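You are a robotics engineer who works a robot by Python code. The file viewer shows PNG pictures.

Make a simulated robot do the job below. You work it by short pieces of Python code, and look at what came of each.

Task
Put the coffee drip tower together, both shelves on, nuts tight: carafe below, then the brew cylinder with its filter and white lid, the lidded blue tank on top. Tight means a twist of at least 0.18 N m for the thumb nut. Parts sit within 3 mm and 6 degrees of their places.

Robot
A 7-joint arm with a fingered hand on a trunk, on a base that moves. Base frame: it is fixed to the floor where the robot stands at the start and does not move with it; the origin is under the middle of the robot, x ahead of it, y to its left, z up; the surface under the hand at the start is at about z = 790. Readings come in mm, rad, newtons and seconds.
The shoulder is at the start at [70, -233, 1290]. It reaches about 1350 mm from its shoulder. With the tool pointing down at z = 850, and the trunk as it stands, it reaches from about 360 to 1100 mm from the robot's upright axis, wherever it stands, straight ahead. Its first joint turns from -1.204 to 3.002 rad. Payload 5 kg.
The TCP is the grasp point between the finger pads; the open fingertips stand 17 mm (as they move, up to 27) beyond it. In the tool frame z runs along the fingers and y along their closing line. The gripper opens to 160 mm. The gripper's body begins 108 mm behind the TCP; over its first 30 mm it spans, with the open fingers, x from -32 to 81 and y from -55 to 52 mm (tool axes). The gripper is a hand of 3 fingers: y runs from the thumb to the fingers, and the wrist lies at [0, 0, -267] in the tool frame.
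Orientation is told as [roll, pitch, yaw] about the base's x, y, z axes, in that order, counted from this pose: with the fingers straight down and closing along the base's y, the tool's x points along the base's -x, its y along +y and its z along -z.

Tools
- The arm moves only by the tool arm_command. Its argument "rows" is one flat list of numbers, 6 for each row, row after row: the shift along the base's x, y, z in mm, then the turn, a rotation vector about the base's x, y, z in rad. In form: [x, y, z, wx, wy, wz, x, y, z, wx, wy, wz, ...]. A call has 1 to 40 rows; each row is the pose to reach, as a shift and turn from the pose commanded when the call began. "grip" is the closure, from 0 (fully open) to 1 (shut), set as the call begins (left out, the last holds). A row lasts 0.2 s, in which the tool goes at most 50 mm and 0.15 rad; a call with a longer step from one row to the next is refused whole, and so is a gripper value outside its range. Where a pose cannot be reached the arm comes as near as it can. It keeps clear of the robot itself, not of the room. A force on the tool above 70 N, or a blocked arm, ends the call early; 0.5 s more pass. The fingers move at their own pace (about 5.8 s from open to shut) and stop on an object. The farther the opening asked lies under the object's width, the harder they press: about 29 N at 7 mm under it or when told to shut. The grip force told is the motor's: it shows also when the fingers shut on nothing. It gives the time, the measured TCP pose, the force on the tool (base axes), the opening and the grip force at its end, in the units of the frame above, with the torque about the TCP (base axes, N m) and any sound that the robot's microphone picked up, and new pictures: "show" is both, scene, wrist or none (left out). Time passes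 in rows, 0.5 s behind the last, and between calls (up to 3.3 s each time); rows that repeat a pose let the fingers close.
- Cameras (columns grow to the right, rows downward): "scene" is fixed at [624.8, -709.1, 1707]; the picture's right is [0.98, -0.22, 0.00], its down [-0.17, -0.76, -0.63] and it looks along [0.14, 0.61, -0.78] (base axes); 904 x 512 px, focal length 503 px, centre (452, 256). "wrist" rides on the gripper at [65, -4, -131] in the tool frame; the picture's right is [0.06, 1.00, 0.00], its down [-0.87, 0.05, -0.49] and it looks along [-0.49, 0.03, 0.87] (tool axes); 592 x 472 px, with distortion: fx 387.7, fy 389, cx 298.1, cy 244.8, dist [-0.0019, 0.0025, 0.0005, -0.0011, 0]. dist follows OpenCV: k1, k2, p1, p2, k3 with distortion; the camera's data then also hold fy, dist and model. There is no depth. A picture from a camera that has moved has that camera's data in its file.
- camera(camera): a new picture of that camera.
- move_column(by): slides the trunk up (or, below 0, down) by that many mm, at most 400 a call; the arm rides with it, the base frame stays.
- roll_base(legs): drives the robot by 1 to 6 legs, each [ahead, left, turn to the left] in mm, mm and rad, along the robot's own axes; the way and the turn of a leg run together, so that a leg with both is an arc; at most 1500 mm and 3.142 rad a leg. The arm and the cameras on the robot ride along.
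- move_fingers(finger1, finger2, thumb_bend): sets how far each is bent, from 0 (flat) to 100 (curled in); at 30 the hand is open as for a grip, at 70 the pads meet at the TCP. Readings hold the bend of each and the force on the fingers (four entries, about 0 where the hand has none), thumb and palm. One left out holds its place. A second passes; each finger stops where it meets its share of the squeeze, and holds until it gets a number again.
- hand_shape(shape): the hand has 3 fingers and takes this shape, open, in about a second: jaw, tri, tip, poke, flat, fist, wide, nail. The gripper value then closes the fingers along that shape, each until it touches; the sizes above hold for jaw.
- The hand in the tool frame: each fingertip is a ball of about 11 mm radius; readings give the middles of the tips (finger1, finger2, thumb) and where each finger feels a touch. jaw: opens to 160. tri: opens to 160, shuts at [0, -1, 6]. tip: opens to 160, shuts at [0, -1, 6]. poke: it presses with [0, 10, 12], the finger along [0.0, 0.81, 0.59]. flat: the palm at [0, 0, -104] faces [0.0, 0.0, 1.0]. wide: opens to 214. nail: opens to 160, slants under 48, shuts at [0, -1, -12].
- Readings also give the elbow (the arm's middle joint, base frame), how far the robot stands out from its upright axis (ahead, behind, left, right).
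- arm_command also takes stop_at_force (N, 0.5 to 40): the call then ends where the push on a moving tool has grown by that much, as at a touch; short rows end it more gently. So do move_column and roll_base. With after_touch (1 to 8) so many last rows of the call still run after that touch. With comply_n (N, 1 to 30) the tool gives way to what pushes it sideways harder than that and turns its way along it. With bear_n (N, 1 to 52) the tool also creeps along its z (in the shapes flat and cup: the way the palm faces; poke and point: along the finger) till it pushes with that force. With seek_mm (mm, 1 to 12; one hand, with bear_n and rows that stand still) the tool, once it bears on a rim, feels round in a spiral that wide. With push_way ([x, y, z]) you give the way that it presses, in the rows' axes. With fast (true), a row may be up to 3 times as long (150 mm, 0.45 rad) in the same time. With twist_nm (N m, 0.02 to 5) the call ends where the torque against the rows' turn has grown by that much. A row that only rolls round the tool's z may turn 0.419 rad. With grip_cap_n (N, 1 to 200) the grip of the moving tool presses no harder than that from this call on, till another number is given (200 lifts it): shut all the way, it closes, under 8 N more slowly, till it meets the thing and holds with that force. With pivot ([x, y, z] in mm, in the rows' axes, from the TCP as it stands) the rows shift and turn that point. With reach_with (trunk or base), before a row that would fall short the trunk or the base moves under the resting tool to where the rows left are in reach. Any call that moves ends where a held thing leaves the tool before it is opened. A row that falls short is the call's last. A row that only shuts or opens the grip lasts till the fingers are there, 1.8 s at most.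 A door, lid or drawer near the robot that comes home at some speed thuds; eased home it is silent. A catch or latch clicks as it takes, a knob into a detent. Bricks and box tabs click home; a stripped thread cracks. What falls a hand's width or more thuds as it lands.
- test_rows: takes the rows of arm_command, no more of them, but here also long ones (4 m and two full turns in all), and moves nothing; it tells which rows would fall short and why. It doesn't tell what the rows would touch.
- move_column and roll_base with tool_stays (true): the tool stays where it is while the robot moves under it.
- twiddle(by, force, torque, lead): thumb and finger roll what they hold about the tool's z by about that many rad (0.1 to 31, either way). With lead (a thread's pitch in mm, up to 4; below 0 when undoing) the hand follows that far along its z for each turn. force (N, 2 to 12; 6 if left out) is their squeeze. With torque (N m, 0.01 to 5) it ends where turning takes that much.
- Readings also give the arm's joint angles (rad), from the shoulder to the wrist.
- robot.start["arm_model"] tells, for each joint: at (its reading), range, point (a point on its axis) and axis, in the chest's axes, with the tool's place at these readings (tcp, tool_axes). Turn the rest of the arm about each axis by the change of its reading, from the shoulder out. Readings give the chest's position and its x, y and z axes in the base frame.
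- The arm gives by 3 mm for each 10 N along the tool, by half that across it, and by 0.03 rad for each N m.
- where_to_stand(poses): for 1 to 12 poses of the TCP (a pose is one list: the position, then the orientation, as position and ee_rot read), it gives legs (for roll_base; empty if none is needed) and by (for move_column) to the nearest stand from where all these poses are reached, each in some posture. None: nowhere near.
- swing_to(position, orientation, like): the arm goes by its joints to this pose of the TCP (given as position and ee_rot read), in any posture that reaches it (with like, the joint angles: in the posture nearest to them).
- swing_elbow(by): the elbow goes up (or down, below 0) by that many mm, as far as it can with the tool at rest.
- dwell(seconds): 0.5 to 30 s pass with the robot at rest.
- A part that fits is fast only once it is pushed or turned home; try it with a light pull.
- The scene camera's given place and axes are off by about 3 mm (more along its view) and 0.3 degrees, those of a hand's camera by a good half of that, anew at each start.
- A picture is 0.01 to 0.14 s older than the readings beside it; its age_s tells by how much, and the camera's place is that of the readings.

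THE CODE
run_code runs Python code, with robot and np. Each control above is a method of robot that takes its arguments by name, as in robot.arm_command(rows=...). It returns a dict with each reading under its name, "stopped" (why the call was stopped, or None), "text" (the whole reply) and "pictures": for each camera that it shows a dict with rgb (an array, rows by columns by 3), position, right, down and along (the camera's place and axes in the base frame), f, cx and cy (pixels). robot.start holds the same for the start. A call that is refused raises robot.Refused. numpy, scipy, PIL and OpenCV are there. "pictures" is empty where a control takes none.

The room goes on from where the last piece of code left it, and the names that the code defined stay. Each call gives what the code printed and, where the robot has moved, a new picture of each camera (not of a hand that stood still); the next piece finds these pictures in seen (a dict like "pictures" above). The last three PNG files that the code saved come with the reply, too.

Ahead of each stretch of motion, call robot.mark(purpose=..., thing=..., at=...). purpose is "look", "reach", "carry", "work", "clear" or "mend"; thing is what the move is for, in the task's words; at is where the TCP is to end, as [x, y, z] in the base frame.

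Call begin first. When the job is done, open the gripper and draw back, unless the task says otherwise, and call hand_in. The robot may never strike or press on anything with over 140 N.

Request:
begin()

```text
The code runs in /workdir/runs/start0.
time: 0.0
position: [628.1, 289.8, 1133.7]
ee_rot: [0.001, -0.001, 0.001]
ft_force: [-1.1, -0.5, 0.0]
wrist_torque: [-0.01, 0.03, -0.02]
grip_width: 159.9
finger_force: 0.0
shape: jaw
bend: [30.0, 30.0, 30.0]
finger forces: [0.0, 0.0, 0.1, 0.0, 0.0, 0.1]
fingertips: [[13.9, 90.2, 6.7], [-14.3, 89.8, 6.9], [-0.6, -92.1, 5.6]]
joint angles: [2.119, -0.119, -1.822, 1.573, -1.246, 0.55, 1.712]
elbow: [546.7, -132.2, 1571.0]
trunk travel left (down, up): [-680.0, 260.0]
robot x, y, heading: [0.9, 2.3, -0.001]
stands out: [685.0, 282.0, 391.0, 311.0]
chest position: [-10.7, -0.4, 1290.9]
chest axes: [[1.0, 0.0, 0.0087], [0.0, 1.0, 0.0004], [-0.0087, -0.0004, 1.0]]
at 0 s; pictures: scene, wrist
```

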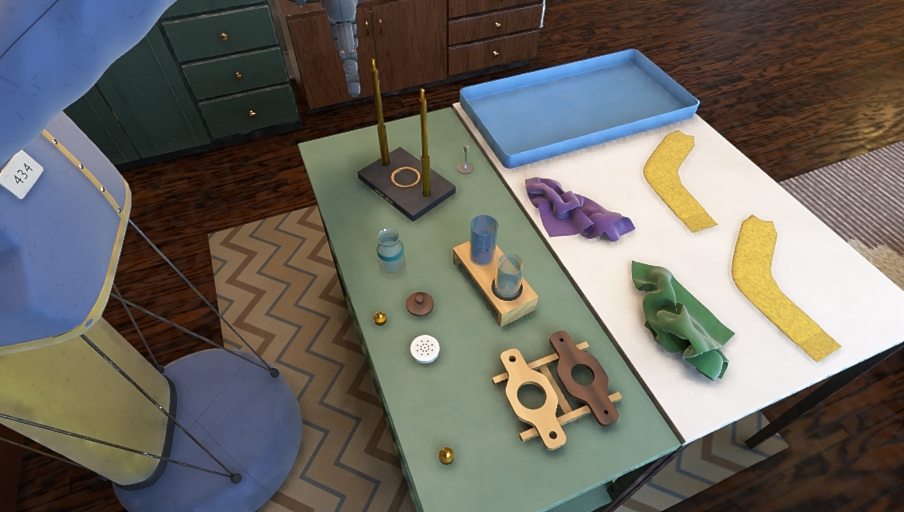

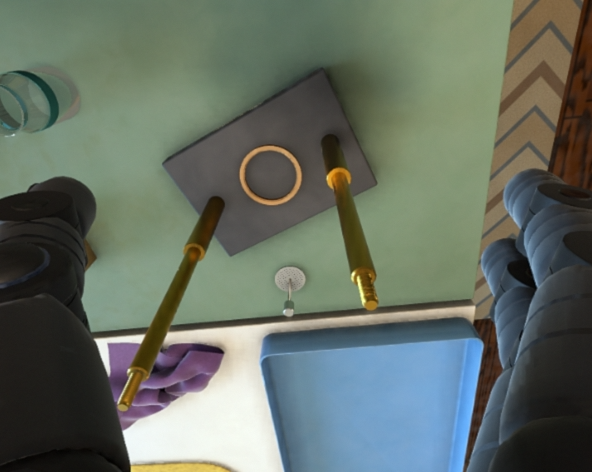

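```python
from PIL import Image
import cv2, json
st=robot.start
print(st.keys())
print(st['arm_model'])
for k,p in st['pictures'].items():
    print(k,{a:b for a,b in p.items() if a!='rgb'})
S0=st['pictures']['scene']; W0=st['pictures']['wrist']
def crop(p,box,sc,name):
    im=p['rgb'] if isinstance(p,dict) else p
    x0,y0,x1,y1=box
    c=cv2.resize(np.ascontiguousarray(im[y0:y1,x0:x1]),None,fx=sc,fy=sc,interpolation=cv2.INTER_CUBIC)
    Image.fromarray(c.astype(np.uint8)).save(name)
crop(S0,(340,40,500,240),6,'a.png')
crop(S0,(350,200,560,380),6,'b.png')
crop(S0,(420,310,640,480),6,'c.png')
```

```text
dict_keys(['stopped', 'text', 'time', 'position', 'ee_rot', 'ft_force', 'wrist_torque', 'grip_width', 'finger_force', 'shape', 'bend', 'finger forces', 'fingertips', 'joint angles', 'elbow', 'trunk travel left (down, up)', 'robot x, y, heading', 'stands out', 'chest position', 'chest axes', 'pictures', 'arm_model'])
{'at': [2.11831, -0.11921, -1.82143, 1.57202, -1.24651, 0.54995, 1.71147], 'range': [[-1.15192, 2.96706], [-0.40143, 2.56563], [-2.56563, 2.56563], [0.03491, 2.51327], [-1.46608, 1.46608], [-2.00713, 2.00713], [-3.00197, 3.00197]], 'point': [[81.2, -144.7, -2.1], [81.2, -232.6, -2.0], [224.8, -212.6, 83.8], [560.9, -129.5, 273.8], [604.6, 282.9, 177.1], [652.1, 289.8, 96.0], [651.2, 289.7, 41.0]], 'axis': [[0.0, -1.0, 0.0004], [0.5131, -0.0004, -0.8584], [0.8523, 0.1191, 0.5094], [-0.5223, 0.2466, 0.8163], [0.8523, 0.1203, 0.509], [-0.1405, 0.9901, 0.0012], [-0.016, -0.001, -0.9999]], 'slides': [False, False, False, False, False, False, False], 'tcp': [647.8, 289.5, -170.7], 'tool_axes': [[-0.9999, -0.0003, 0.016], [-0.0003, 1.0, -0.001], [-0.016, -0.001, -0.9999]]}
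scene {'position': array([ 624.8, -709.1, 1707. ]), 'right': array([ 0.9762, -0.217 ,  0.    ]), 'down': array([-0.1691, -0.7607, -0.6266]), 'along': array([ 0.136 ,  0.6117, -0.7793]), 'f': 503.1, 'cx': 452.0, 'cy': 256.0, 'age_s': 0.074}
wrist {'position': array([ 563.2,  284.6, 1262.6]), 'right': array([-0.0627,  0.998 ,  0.0013]), 'down': array([0.8683, 0.0539, 0.493 ]), 'along': array([ 0.4921,  0.032 , -0.87  ]), 'f': 387.7, 'cx': 298.1, 'cy': 244.8, 'fy': 389.0, 'dist': array([-0.0019,  0.0025,  0.0005, -0.0011,  0.    ]), 'model': 'radial', 'age_s': 0.077}
at 0 s; pictures: a.png, b.png, c.png
```

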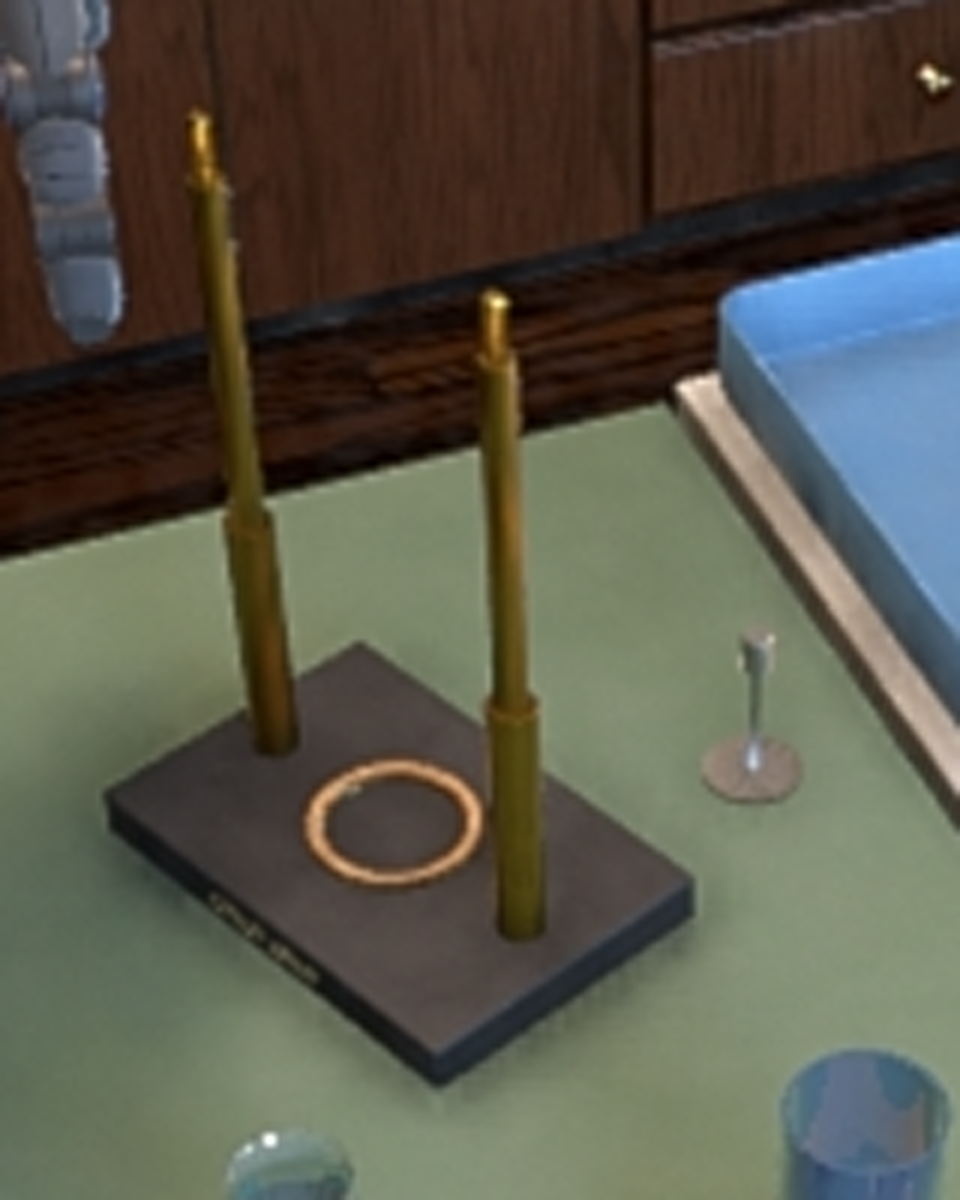

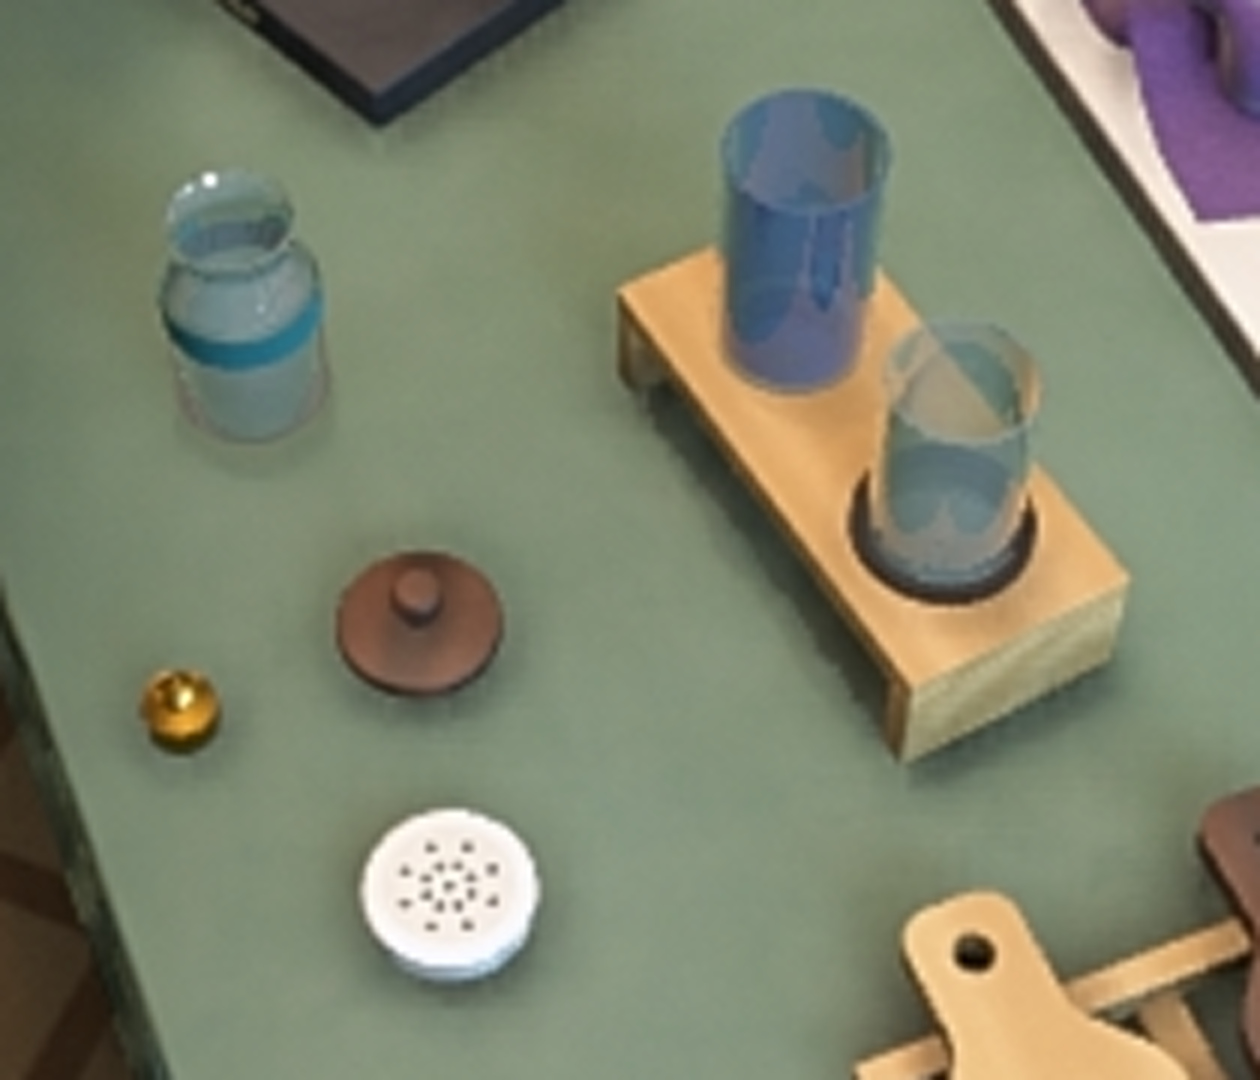

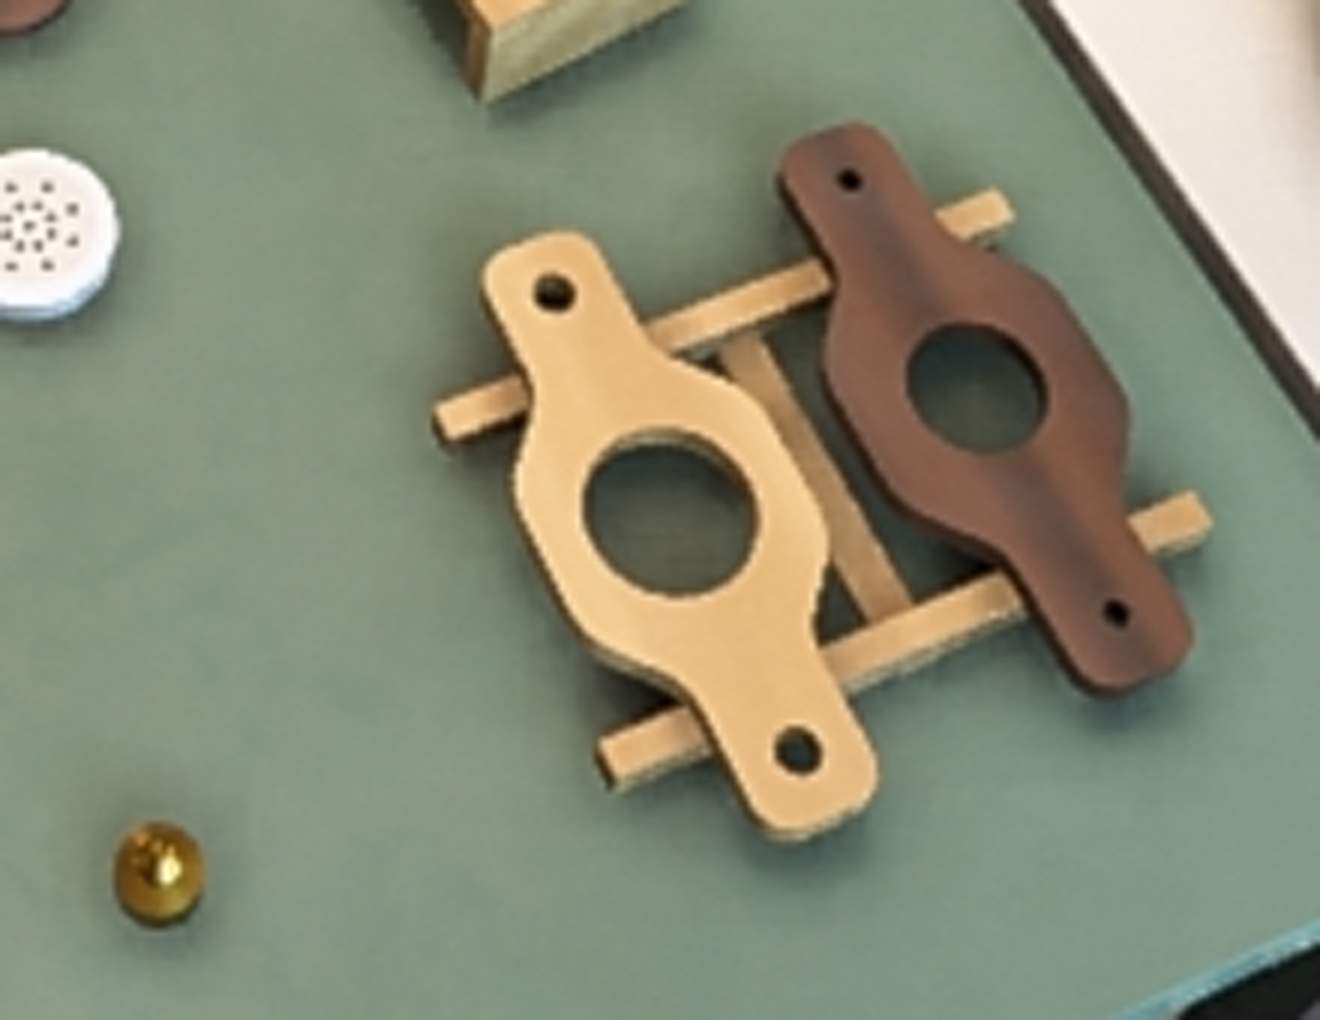

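```python
def avg(cam,n=8):
    ims=[];
    for i in range(n):
        r=robot.camera(camera=cam); p=r['pictures'][cam]; ims.append(p['rgb'].astype(np.float32))
    q=dict(p); q['rgb']=np.clip(np.mean(ims,0),0,255).astype(np.uint8); q['f32']=np.mean(ims,0); 
    print(cam,'noise',np.std(ims,0).mean(), r.get('time'))
    return q
S0=avg('scene',4); W0=avg('wrist',4)
crop(W0,(100,50,400,430),4,'a.png')
crop(W0,(0,50,120,170),8,'b.png')
crop(W0,(260,250,400,330),10,'c.png')
```

```text
scene noise 0.60265976 None
wrist noise 6.4114966 None
at 0 s; pictures: a.png, b.png, c.png
```

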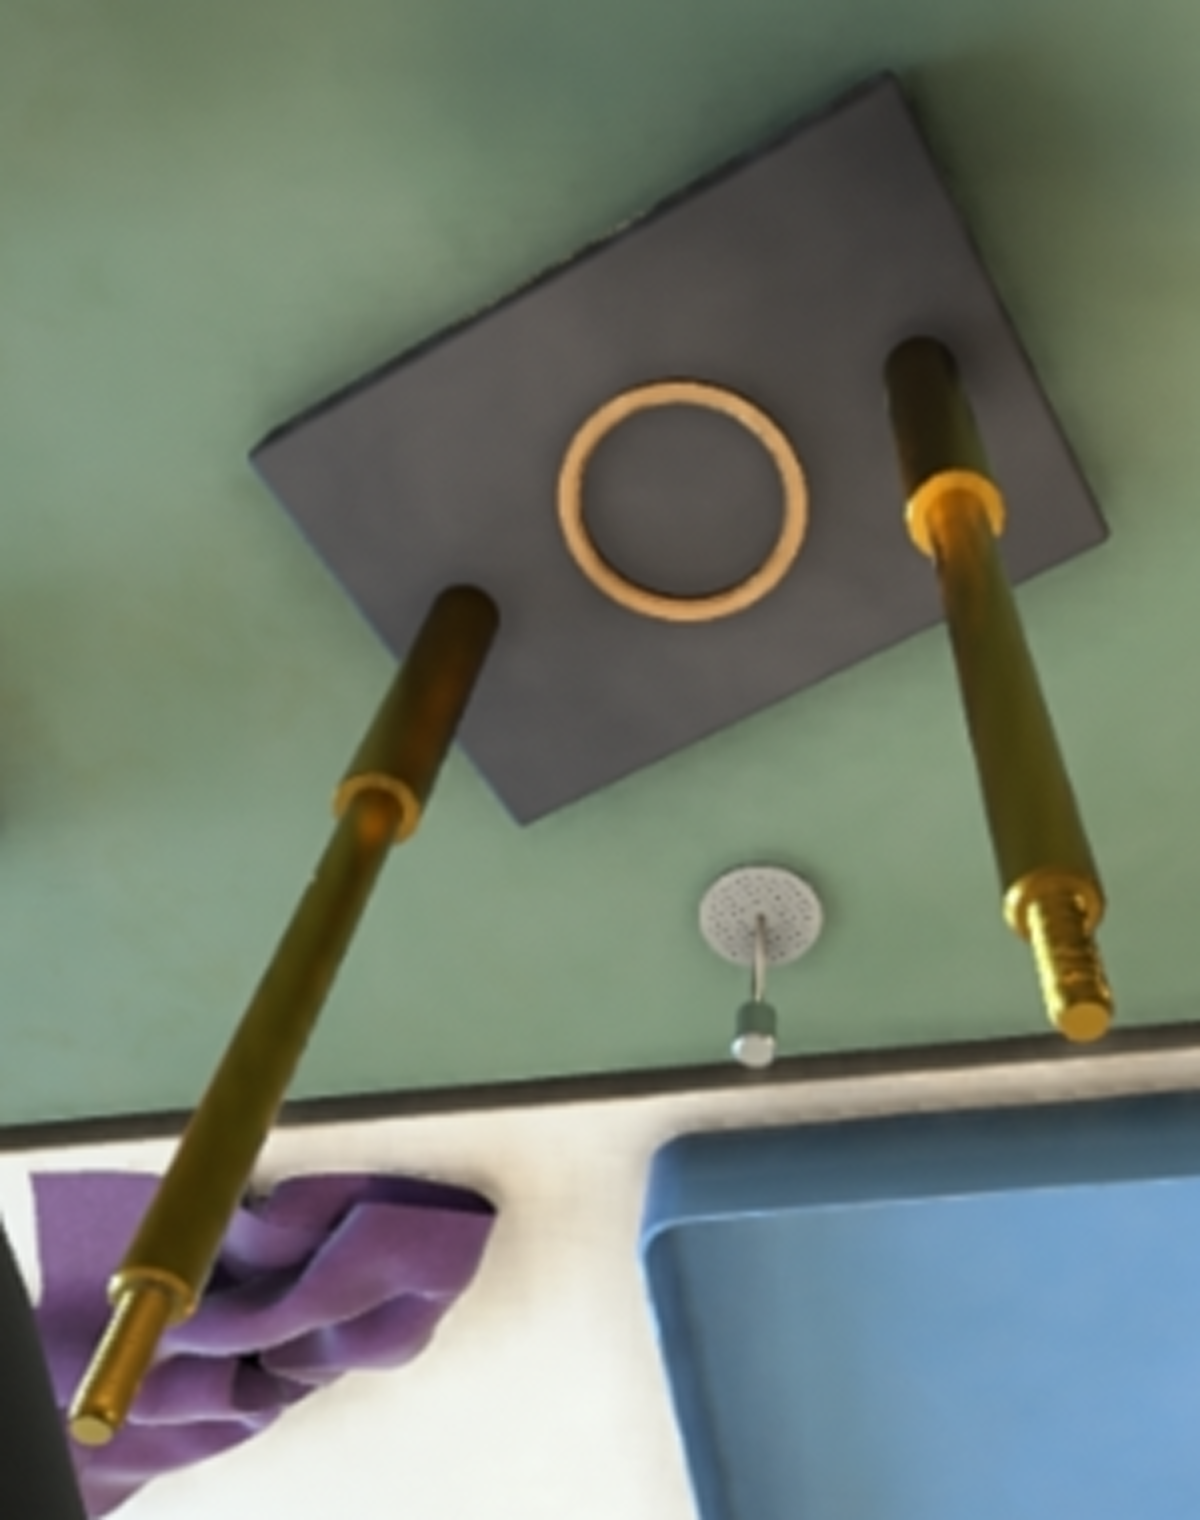

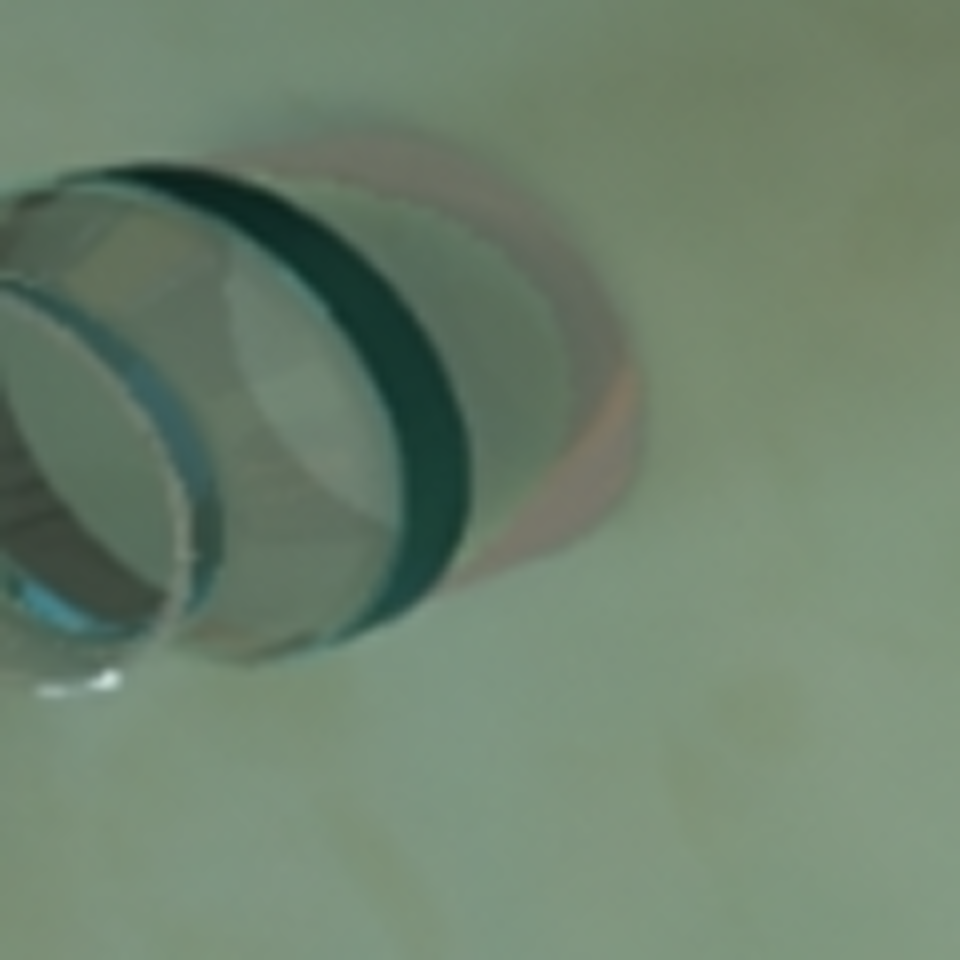

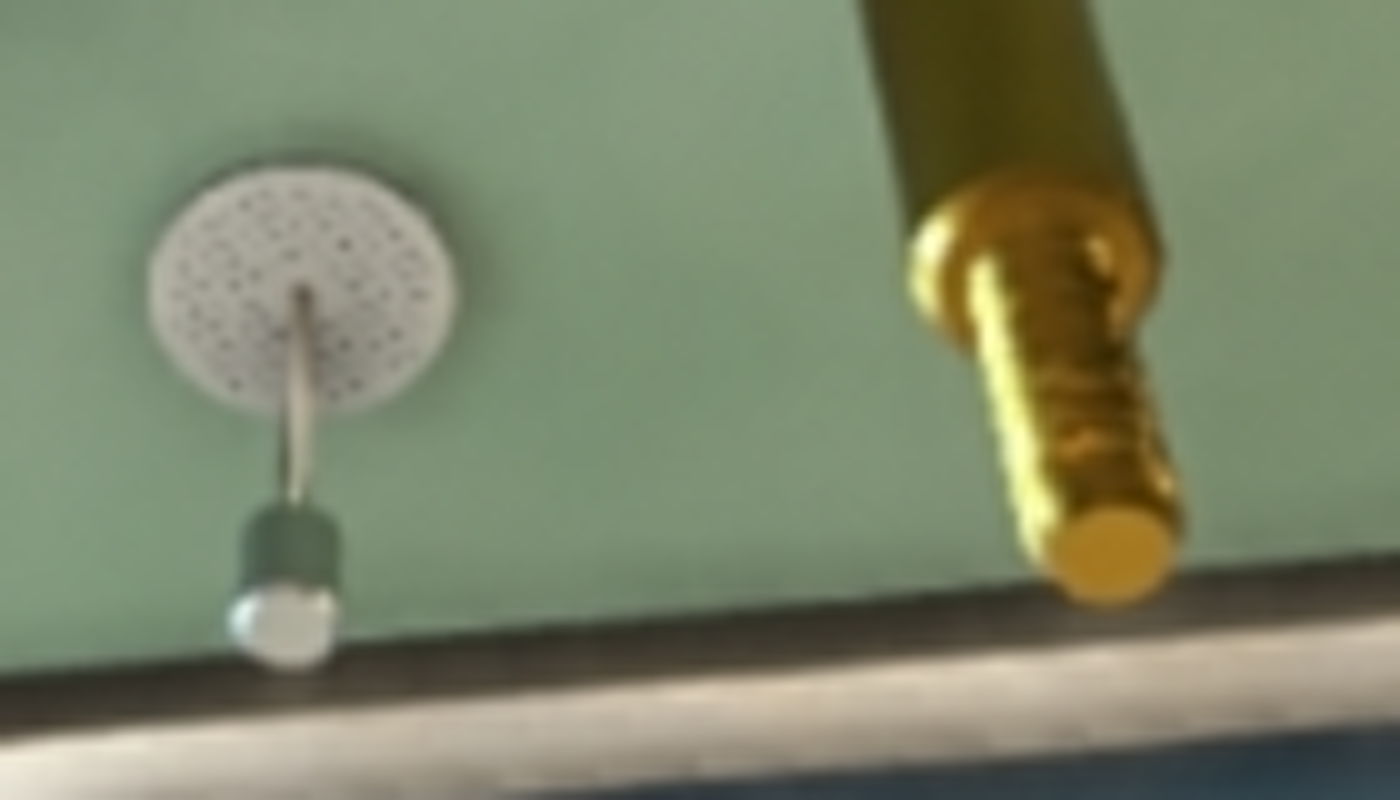

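```python
from scipy.spatial.transform import Rotation as Rot
from scipy.optimize import least_squares
np.set_printoptions(precision=2,suppress=True,linewidth=160)
def camR(p):
    M=np.array([p['right'],p['down'],p['along']],float).T
    u,s,vt=np.linalg.svd(M); return u@vt
def Kd(p):
    K=np.array([[p['f'],0,p['cx']],[0,p.get('fy',p['f']),p['cy']],[0,0,1.]])
    d=np.array(p.get('dist',np.zeros(5)),float); return K,d
def ray(p,uv):
    K,d=Kd(p); x=cv2.undistortPoints(np.array(uv,float).reshape(1,1,2),K,d).ravel()
    v=camR(p)@np.array([x[0],x[1],1.]); return np.array(p['position'],float),v/np.linalg.norm(v)
def onz(p,uv,z):
    o,v=ray(p,uv); return o+v*(z-o[2])/v[2]
def proj(p,X):
    X=np.atleast_2d(np.array(X,float)); K,d=Kd(p)
    Xc=(X-np.array(p['position']))@camR(p)
    return cv2.projectPoints(Xc.reshape(-1,1,3),np.zeros(3),np.zeros(3),K,d)[0].reshape(-1,2)
def tri(*obs):
    A=np.zeros((3,3));b=np.zeros(3);rs=[]
    for p,uv in obs:
        o,v=ray(p,uv);M=np.eye(3)-np.outer(v,v);A+=M;b+=M@o;rs.append((o,M))
    X=np.linalg.solve(A,b); return X,[round(float(np.linalg.norm(M@(X-o))),2) for o,M in rs]
sa=lambda x,y:(340+x/6,40+y/6); sb=lambda x,y:(350+x/6,200+y/6); sc_=lambda x,y:(420+x/6,310+y/6)
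wa=lambda x,y:(100+x/4,50+y/4)
pts={'cornerNL':(sa(106,795),wa(890,72)),'cornerNR':(sa(437,1055),wa(249,457)),'cornerFL':(sa(360,641),wa(1110,537)),'cornerFR':(sa(695,880),wa(524,827)),
'ring':(sa(394,821),wa(683,500)),'tipL':(sa(199,115),wa(1084,1020)),'tipR':(sa(495,296),wa(93,1430)),'sh2L':(sa(207,181),wa(1054,908)),'sh2R':(sa(496,358),wa(152,1297)),
'sh1L':(sa(248,518),wa(955,515)),'sh1R':(sa(512,708),wa(377,808)),'filt':(sa(752,768),wa(761,916)),'filtTop':(sa(758,640),wa(754,1049))}
for k,(a,b) in pts.items(): print(k,*tri((S0,a),(W0,b)))
for k,uv in dict(carafe=sb(254,385),dlid=sb(419,622),nut1=sb(181,715),wlid=sb(450,890),nut2=sc_(159,880)).items(): print(k,onz(S0,uv,790),onz(S0,uv,800))
```

```text
cornerNL [600.32 313.07 820.58] [0.44, 0.44]
cornerNR [715.6  133.61 815.93] [1.03, 1.03]
cornerFL [723.56 391.   821.41] [0.06, 0.06]
cornerFR [839.95 211.73 814.79] [0.5, 0.5]
ring [718.54 262.8  826.38] [0.32, 0.32]
tipL [ 677.37  327.12 1118.52] [2.14, 2.14]
tipR [ 762.89  196.54 1114.52] [1.93, 1.93]
sh2L [ 677.69  327.03 1093.16] [1.21, 1.21]
sh2R [ 762.15  196.53 1090.45] [1.74, 1.74]
sh1L [676.94 327.49 942.81] [0.4, 0.4]
sh1R [762.26 195.82 935.98] [0.01, 0.01]
filt [884.3  294.08 797.49] [0.52, 0.52]
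filtTop [885.34 293.03 870.65] [0.29, 0.29]
carafe [645.09  16.96 790.  ] [644.87   9.04 800.  ]
dlid [ 687.73 -103.91  790.  ] [ 687.04 -110.51  800.  ]
nut1 [ 598.48 -124.29  790.  ] [ 598.77 -130.67  800.  ]
wlid [ 678.7 -213.1  790. ] [ 678.11 -218.51  800.  ]
nut2 [ 676.36 -432.33  790.  ] [ 675.79 -435.35  800.  ]
at 0 s; pictures: none, as the robot has not moved
```

```python
from scipy.spatial.transform import Slerp
from scipy.ndimage import map_coordinates, gaussian_filter, gaussian_filter1d
T0=np.diag([-1.,1,-1])
def Rrpy(e): return Rot.from_euler('xyz',e)
def toolR(e): return Rrpy(e).as_matrix()@T0
class C: pass
cmd=C(); cmd.p=np.array(st['position'],float); cmd.R=Rrpy([0,0,0]); last=st
LOG=[]
def brief(r,extra=()):
    ks=['time','position','ee_rot','ft_force','wrist_torque','grip_width','finger_force','stopped']+list(extra)
    print({k:(np.round(r[k],4).tolist() if isinstance(r.get(k),(np.ndarray,list)) else r.get(k)) for k in ks})
def asR(o):
    if o is None: return None
    if isinstance(o,Rot): return o
    if np.isscalar(o): return Rrpy([0,0,o])
    return Rrpy(o)
def plan(wps,v=42,w=0.13,blend=35,ease=True):
    P=[cmd.p.copy()];Rs=[cmd.R]
    for p,o in wps: P.append(np.array(p,float)); Rs.append(asR(o) if o is not None else Rs[-1])
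    Q=np.array([np.r_[p-cmd.p,(R*cmd.R.inv()).as_rotvec()] for p,R in zip(P,Rs)])
    pts=[Q[0]]
    for i in range(1,len(Q)-1):
        a,b,c=Q[i-1],Q[i],Q[i+1]; la=np.linalg.norm((b-a)[:3])+1e-6; lc=np.linalg.norm((c-b)[:3])+1e-6
        A=b+(a-b)*min(.5,blend/la); Cc=b+(c-b)*min(.5,blend/lc)
        for t in np.linspace(0,1,15): pts.append((1-t)**2*A+2*t*(1-t)*b+t*t*Cc)
    pts.append(Q[-1]); pts=np.array(pts); d=np.diff(pts,axis=0)
    s=np.r_[0,np.cumsum(np.maximum(np.linalg.norm(d[:,:3],axis=1)/v,np.linalg.norm(d[:,3:],axis=1)/w)+1e-9)]
    for n in range(1,200):
        k=np.arange(n); sp=np.minimum(1,np.minimum((k+1)/2.5,(n-k)/3.)) if ease else np.ones(n)
        if sp.sum()>=s[-1]-1e-6: break
    u=np.cumsum(sp)/sp.sum()*s[-1]
    return np.array([np.interp(u,s,pts[:,j]) for j in range(6)]).T
def sync(r):
    cmd.p=np.array(r['position'],float)
def run(rows,quiet=False,**kw):
    global last
    rows=np.atleast_2d(np.array(rows,float))
    r=robot.arm_command(rows=[round(float(x),5) for x in rows.ravel()],**kw); last=r; LOG.append(r)
    cmd.p=cmd.p+rows[-1,:3]; cmd.R=Rot.from_rotvec(rows[-1,3:])*cmd.R
    if r['stopped'] or 'bear_n' in kw or 'comply_n' in kw:
        sync(r)
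        if np.abs(rows[:,3:]).max()>1e-4 or 'comply_n' in kw: cmd.R=Rrpy(r['ee_rot'])
    if not quiet: brief(r); print('   cmd',cmd.p,np.round(cmd.R.as_euler('xyz'),4).tolist())
    return r
def go(wps,v=42,w=0.13,blend=35,ease=True,**kw): return run(plan(wps,v,w,blend,ease),**kw)
def test(wps,**k):
    rows=plan(wps,**k); print(len(rows),robot.test_rows(rows=[float(x) for x in rows.ravel()])['text'])
def g(wd): return float(np.clip(1-wd/160,0,1))
def circ(c,r,n=72):
    t=np.linspace(0,2*np.pi,n,endpoint=False); return np.c_[c[0]+r*np.cos(t),c[1]+r*np.sin(t),np.full(n,c[2])]
def over(p,box,sc,name,curves=(),gain=1.0):
    x0,y0,x1,y1=box
    c=cv2.resize(np.ascontiguousarray(p['rgb'][y0:y1,x0:x1]),None,fx=sc,fy=sc,interpolation=cv2.INTER_CUBIC)
    c=np.clip(255*(c/255.)**(1/gain),0,255).astype(np.uint8)
    cols=[(255,0,0),(255,255,0),(0,255,255),(255,0,255),(255,255,255),(0,255,0)]
    for i,X in enumerate(curves):
        for u in (proj(p,X)-[x0,y0])*sc:
            if np.all(np.abs(u)<1e4): cv2.circle(c,(int(u[0]),int(u[1])),1,cols[i%6],-1)
    Image.fromarray(c).save(name)
cc=np.array([645,17.])
cur=[circ([*cc,793],28),circ([*cc,845],29),circ([*cc,857],29),circ([*cc,888],22)]
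over(S0,(365,220,420,285),14,'a.png',cur); over(W0,(0,50,120,170),8,'b.png',cur)
test([((622,190,1140),-0.05),((645,17,990),-0.28)])
```

```text
10 every row is in reach
fingertips at the last pose, as now bent (base frame): [[657.0, 107.0, 981.0], [686.0, 99.0, 981.0], [621.0, -72.0, 983.0]]
at 0 s; pictures: scene, wrist, a.png, b.png
```

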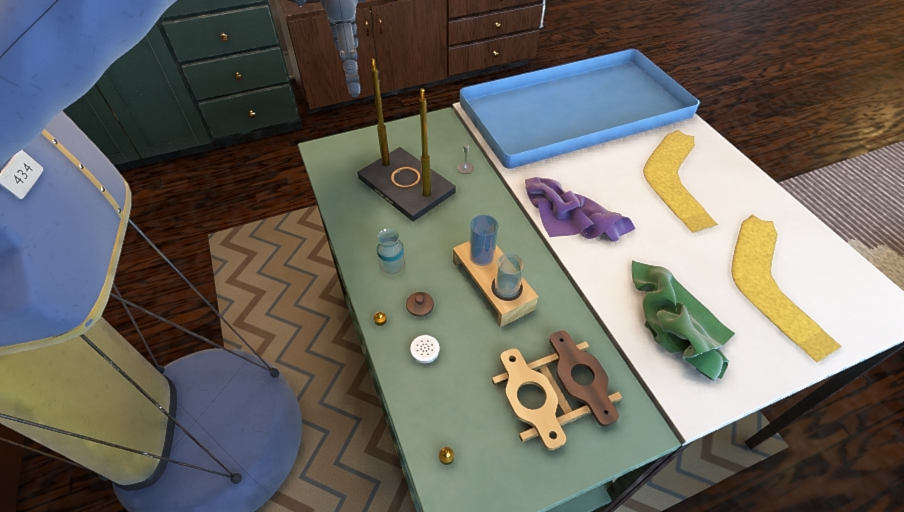

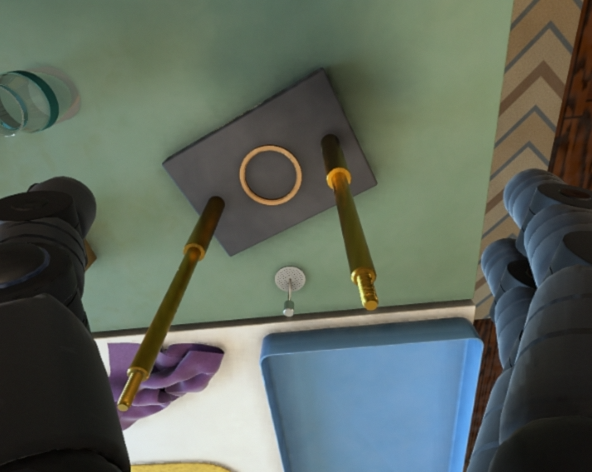

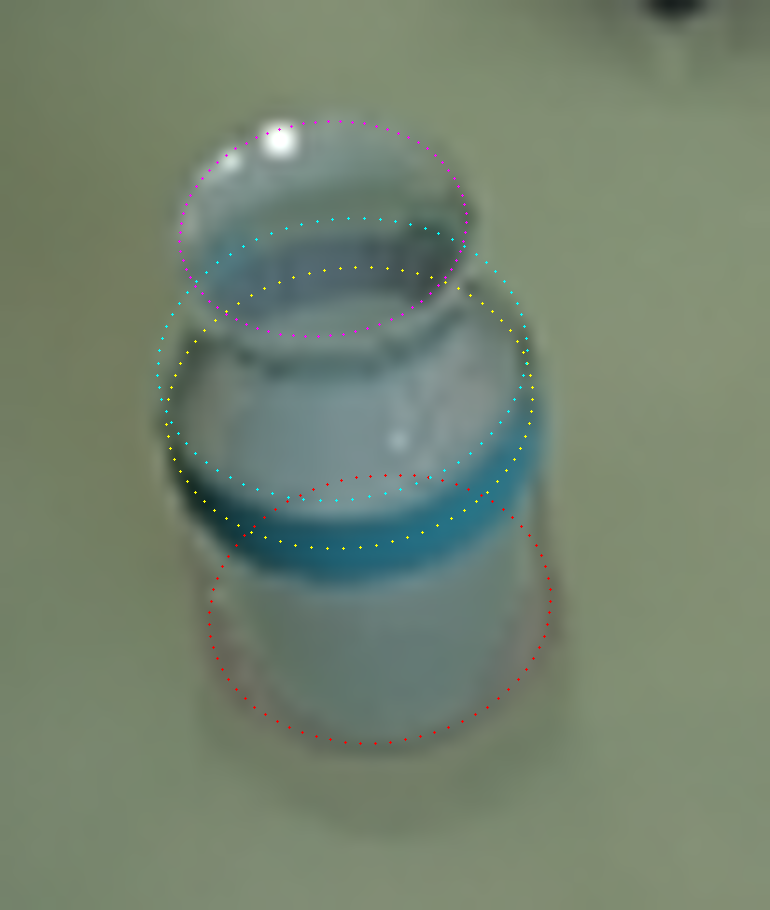

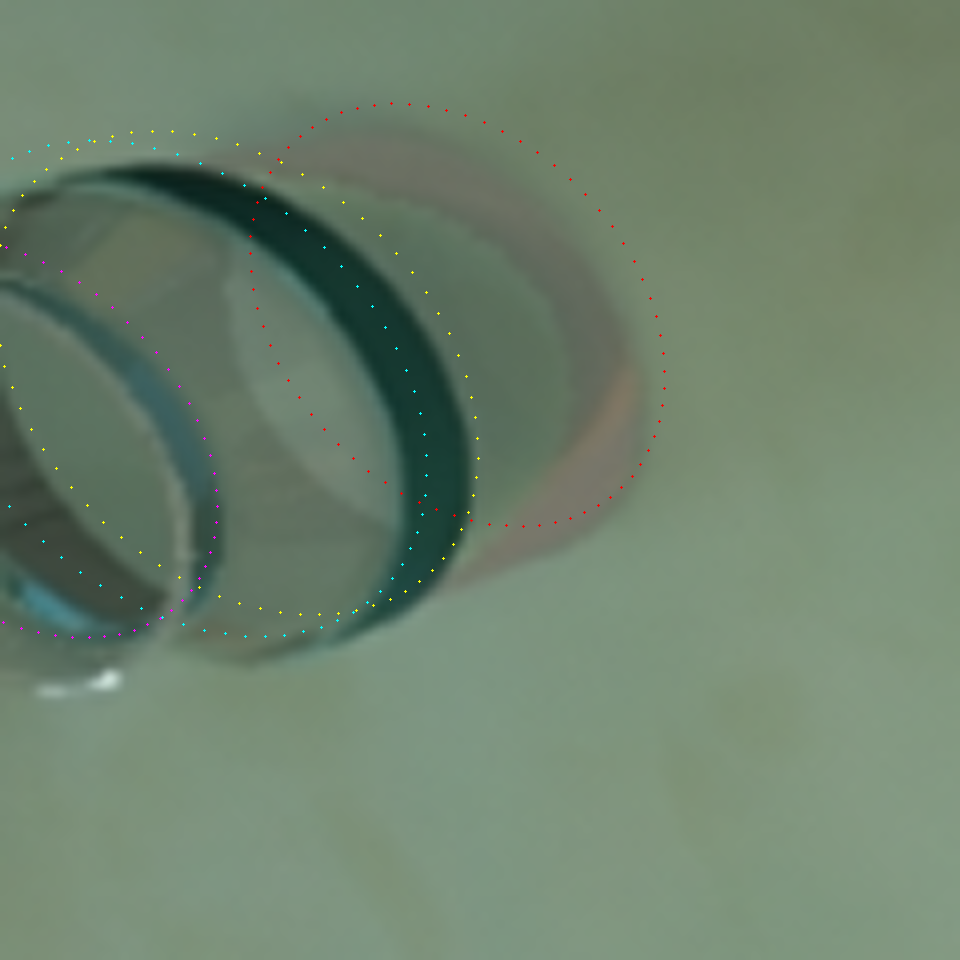

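```python
robot.mark(purpose='reach',thing='carafe',at=[649,13,845])
r=go([((622,190,1140),-0.05),((647,30,1040),-0.26),((649,13,950),-0.28)],blend=60,grip=g(84))
print(r['text'])
def shot(cam='wrist',n=3):
    ims=[]
    for i in range(n):
        p=robot.camera(camera=cam)['pictures'][cam]; ims.append(p['rgb'].astype(np.float32))
    q=dict(p); q['f32']=np.mean(ims,0); q['rgb']=np.clip(q['f32']+.5,0,255).astype(np.uint8); q['tcp']=np.array(last['position'],float); q['e']=np.array(last['ee_rot'],float)
    return q
W1=shot(); S1=shot('scene',1)
print({a:b for a,b in W1.items() if a not in('rgb','f32')})
crop(S1,(290,0,470,280),4,'a.png')
```

```text
{'time': 3.2, 'position': [652.6, 13.2, 947.9], 'ee_rot': [0.004, -0.001, -0.274], 'ft_force': [-0.1, -0.5, -0.1], 'wrist_torque': [0.03, -0.02, 0.0], 'grip_width': 83.8, 'finger_force': 0.0, 'stopped': None}
   cmd [649.  13. 950.] [0.0, 0.0, -0.28]
time: 3.2
position: [652.6, 13.2, 947.9]
ee_rot: [0.004, -0.001, -0.274]
ft_force: [-0.1, -0.5, -0.1]
wrist_torque: [0.03, -0.02, 0.0]
grip_width: 83.8
finger_force: 0.0
shape: jaw
bend: [49.0, 49.0, 49.0]
finger forces: [0.1, 0.0, 0.0, 0.1, 0.0, 0.0]
fingertips: [[15.1, 52.4, 5.9], [-14.9, 51.9, 6.2], [0.1, -55.1, 5.8]]
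joint angles: [1.937, 0.309, -2.028, 1.953, -1.127, 0.208, 1.883]
elbow: [588.3, -371.6, 1471.9]
joints allow a turn about the tool's z of: [1.047, -5.061]
trunk travel left (down, up): [-680.0, 260.0]
robot x, y, heading: [0.9, 2.3, -0.001]
stands out: [704.0, 282.0, 280.0, 461.0]
chest position: [-11.8, -3.3, 1290.5]
chest axes: [[1.0, 0.0, 0.0084], [0.0, 1.0, 0.0024], [-0.0084, -0.0024, 1.0]]
{'position': array([ 588. ,   26.3, 1077.5]), 'right': array([0.21, 0.98, 0.  ]), 'down': array([ 0.85, -0.19,  0.49]), 'along': array([ 0.48, -0.1 , -0.87]), 'f': 387.7, 'cx': 298.1, 'cy': 244.8, 'fy': 389.0, 'dist': array([-0.,  0.,  0., -0.,  0.]), 'model': 'radial', 'age_s': 0.073, 'tcp': array([652.6,  13.2, 947.9]), 'e': array([ 0.  , -0.  , -0.27])}
at 3 s; pictures: scene, wrist, a.png
```

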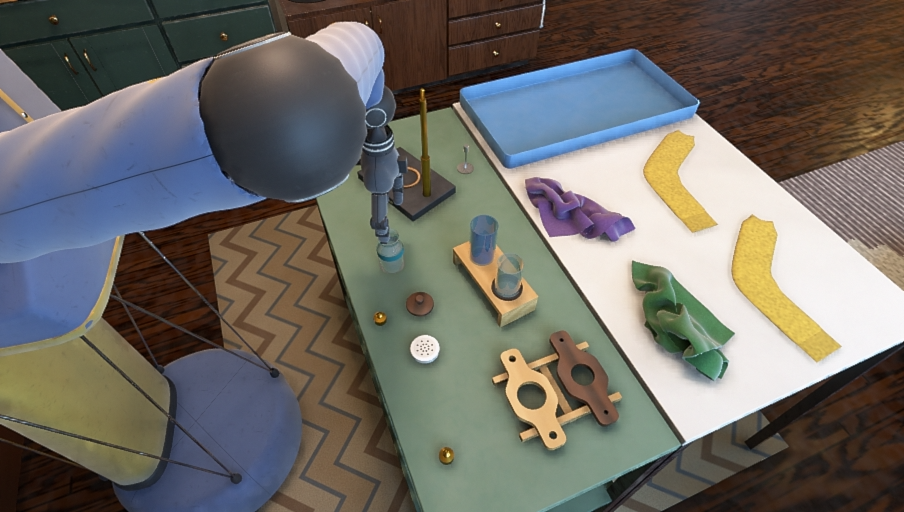

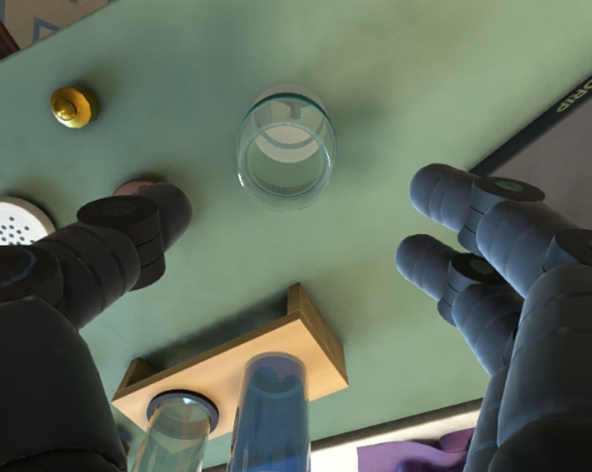

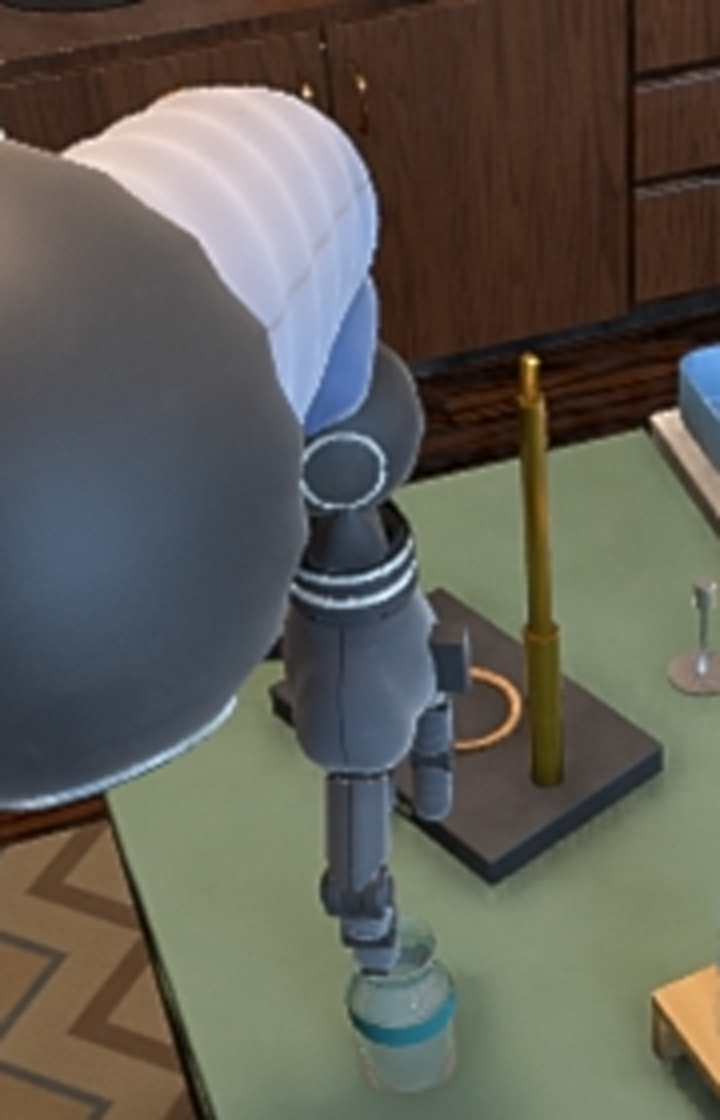

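```python
np.set_printoptions(precision=3,suppress=True,linewidth=160)
cc=np.array([649,13.])
cur=[circ([*cc,792],28.5),circ([*cc,843],29.5),circ([*cc,857],29.5),circ([*cc,891],23)]
over(W1,(220,70,355,225),8,'a.png',cur); over(W1,(100,270,360,472),5,'b.png'); over(W1,(35,70,115,145),12,'c.png')
for p in (W0,W1):
    e=p.get('e',st['ee_rot']); t=p.get('tcp',st['position']); Rt=toolR(e)
    print(Rt.T@(p['position']-np.array(t)), '\n',(Rt.T@camR(p)).T)
```

```text
[  64.776   -5.006 -128.97 ] 
 [[ 0.062  0.998 -0.   ]
 [-0.869  0.054 -0.492]
 [-0.491  0.031  0.871]]
[  65.605   -4.35  -129.684] 
 [[ 0.06   0.998  0.001]
 [-0.869  0.053 -0.491]
 [-0.491  0.029  0.871]]
at 3 s; pictures: a.png, b.png, c.png
```

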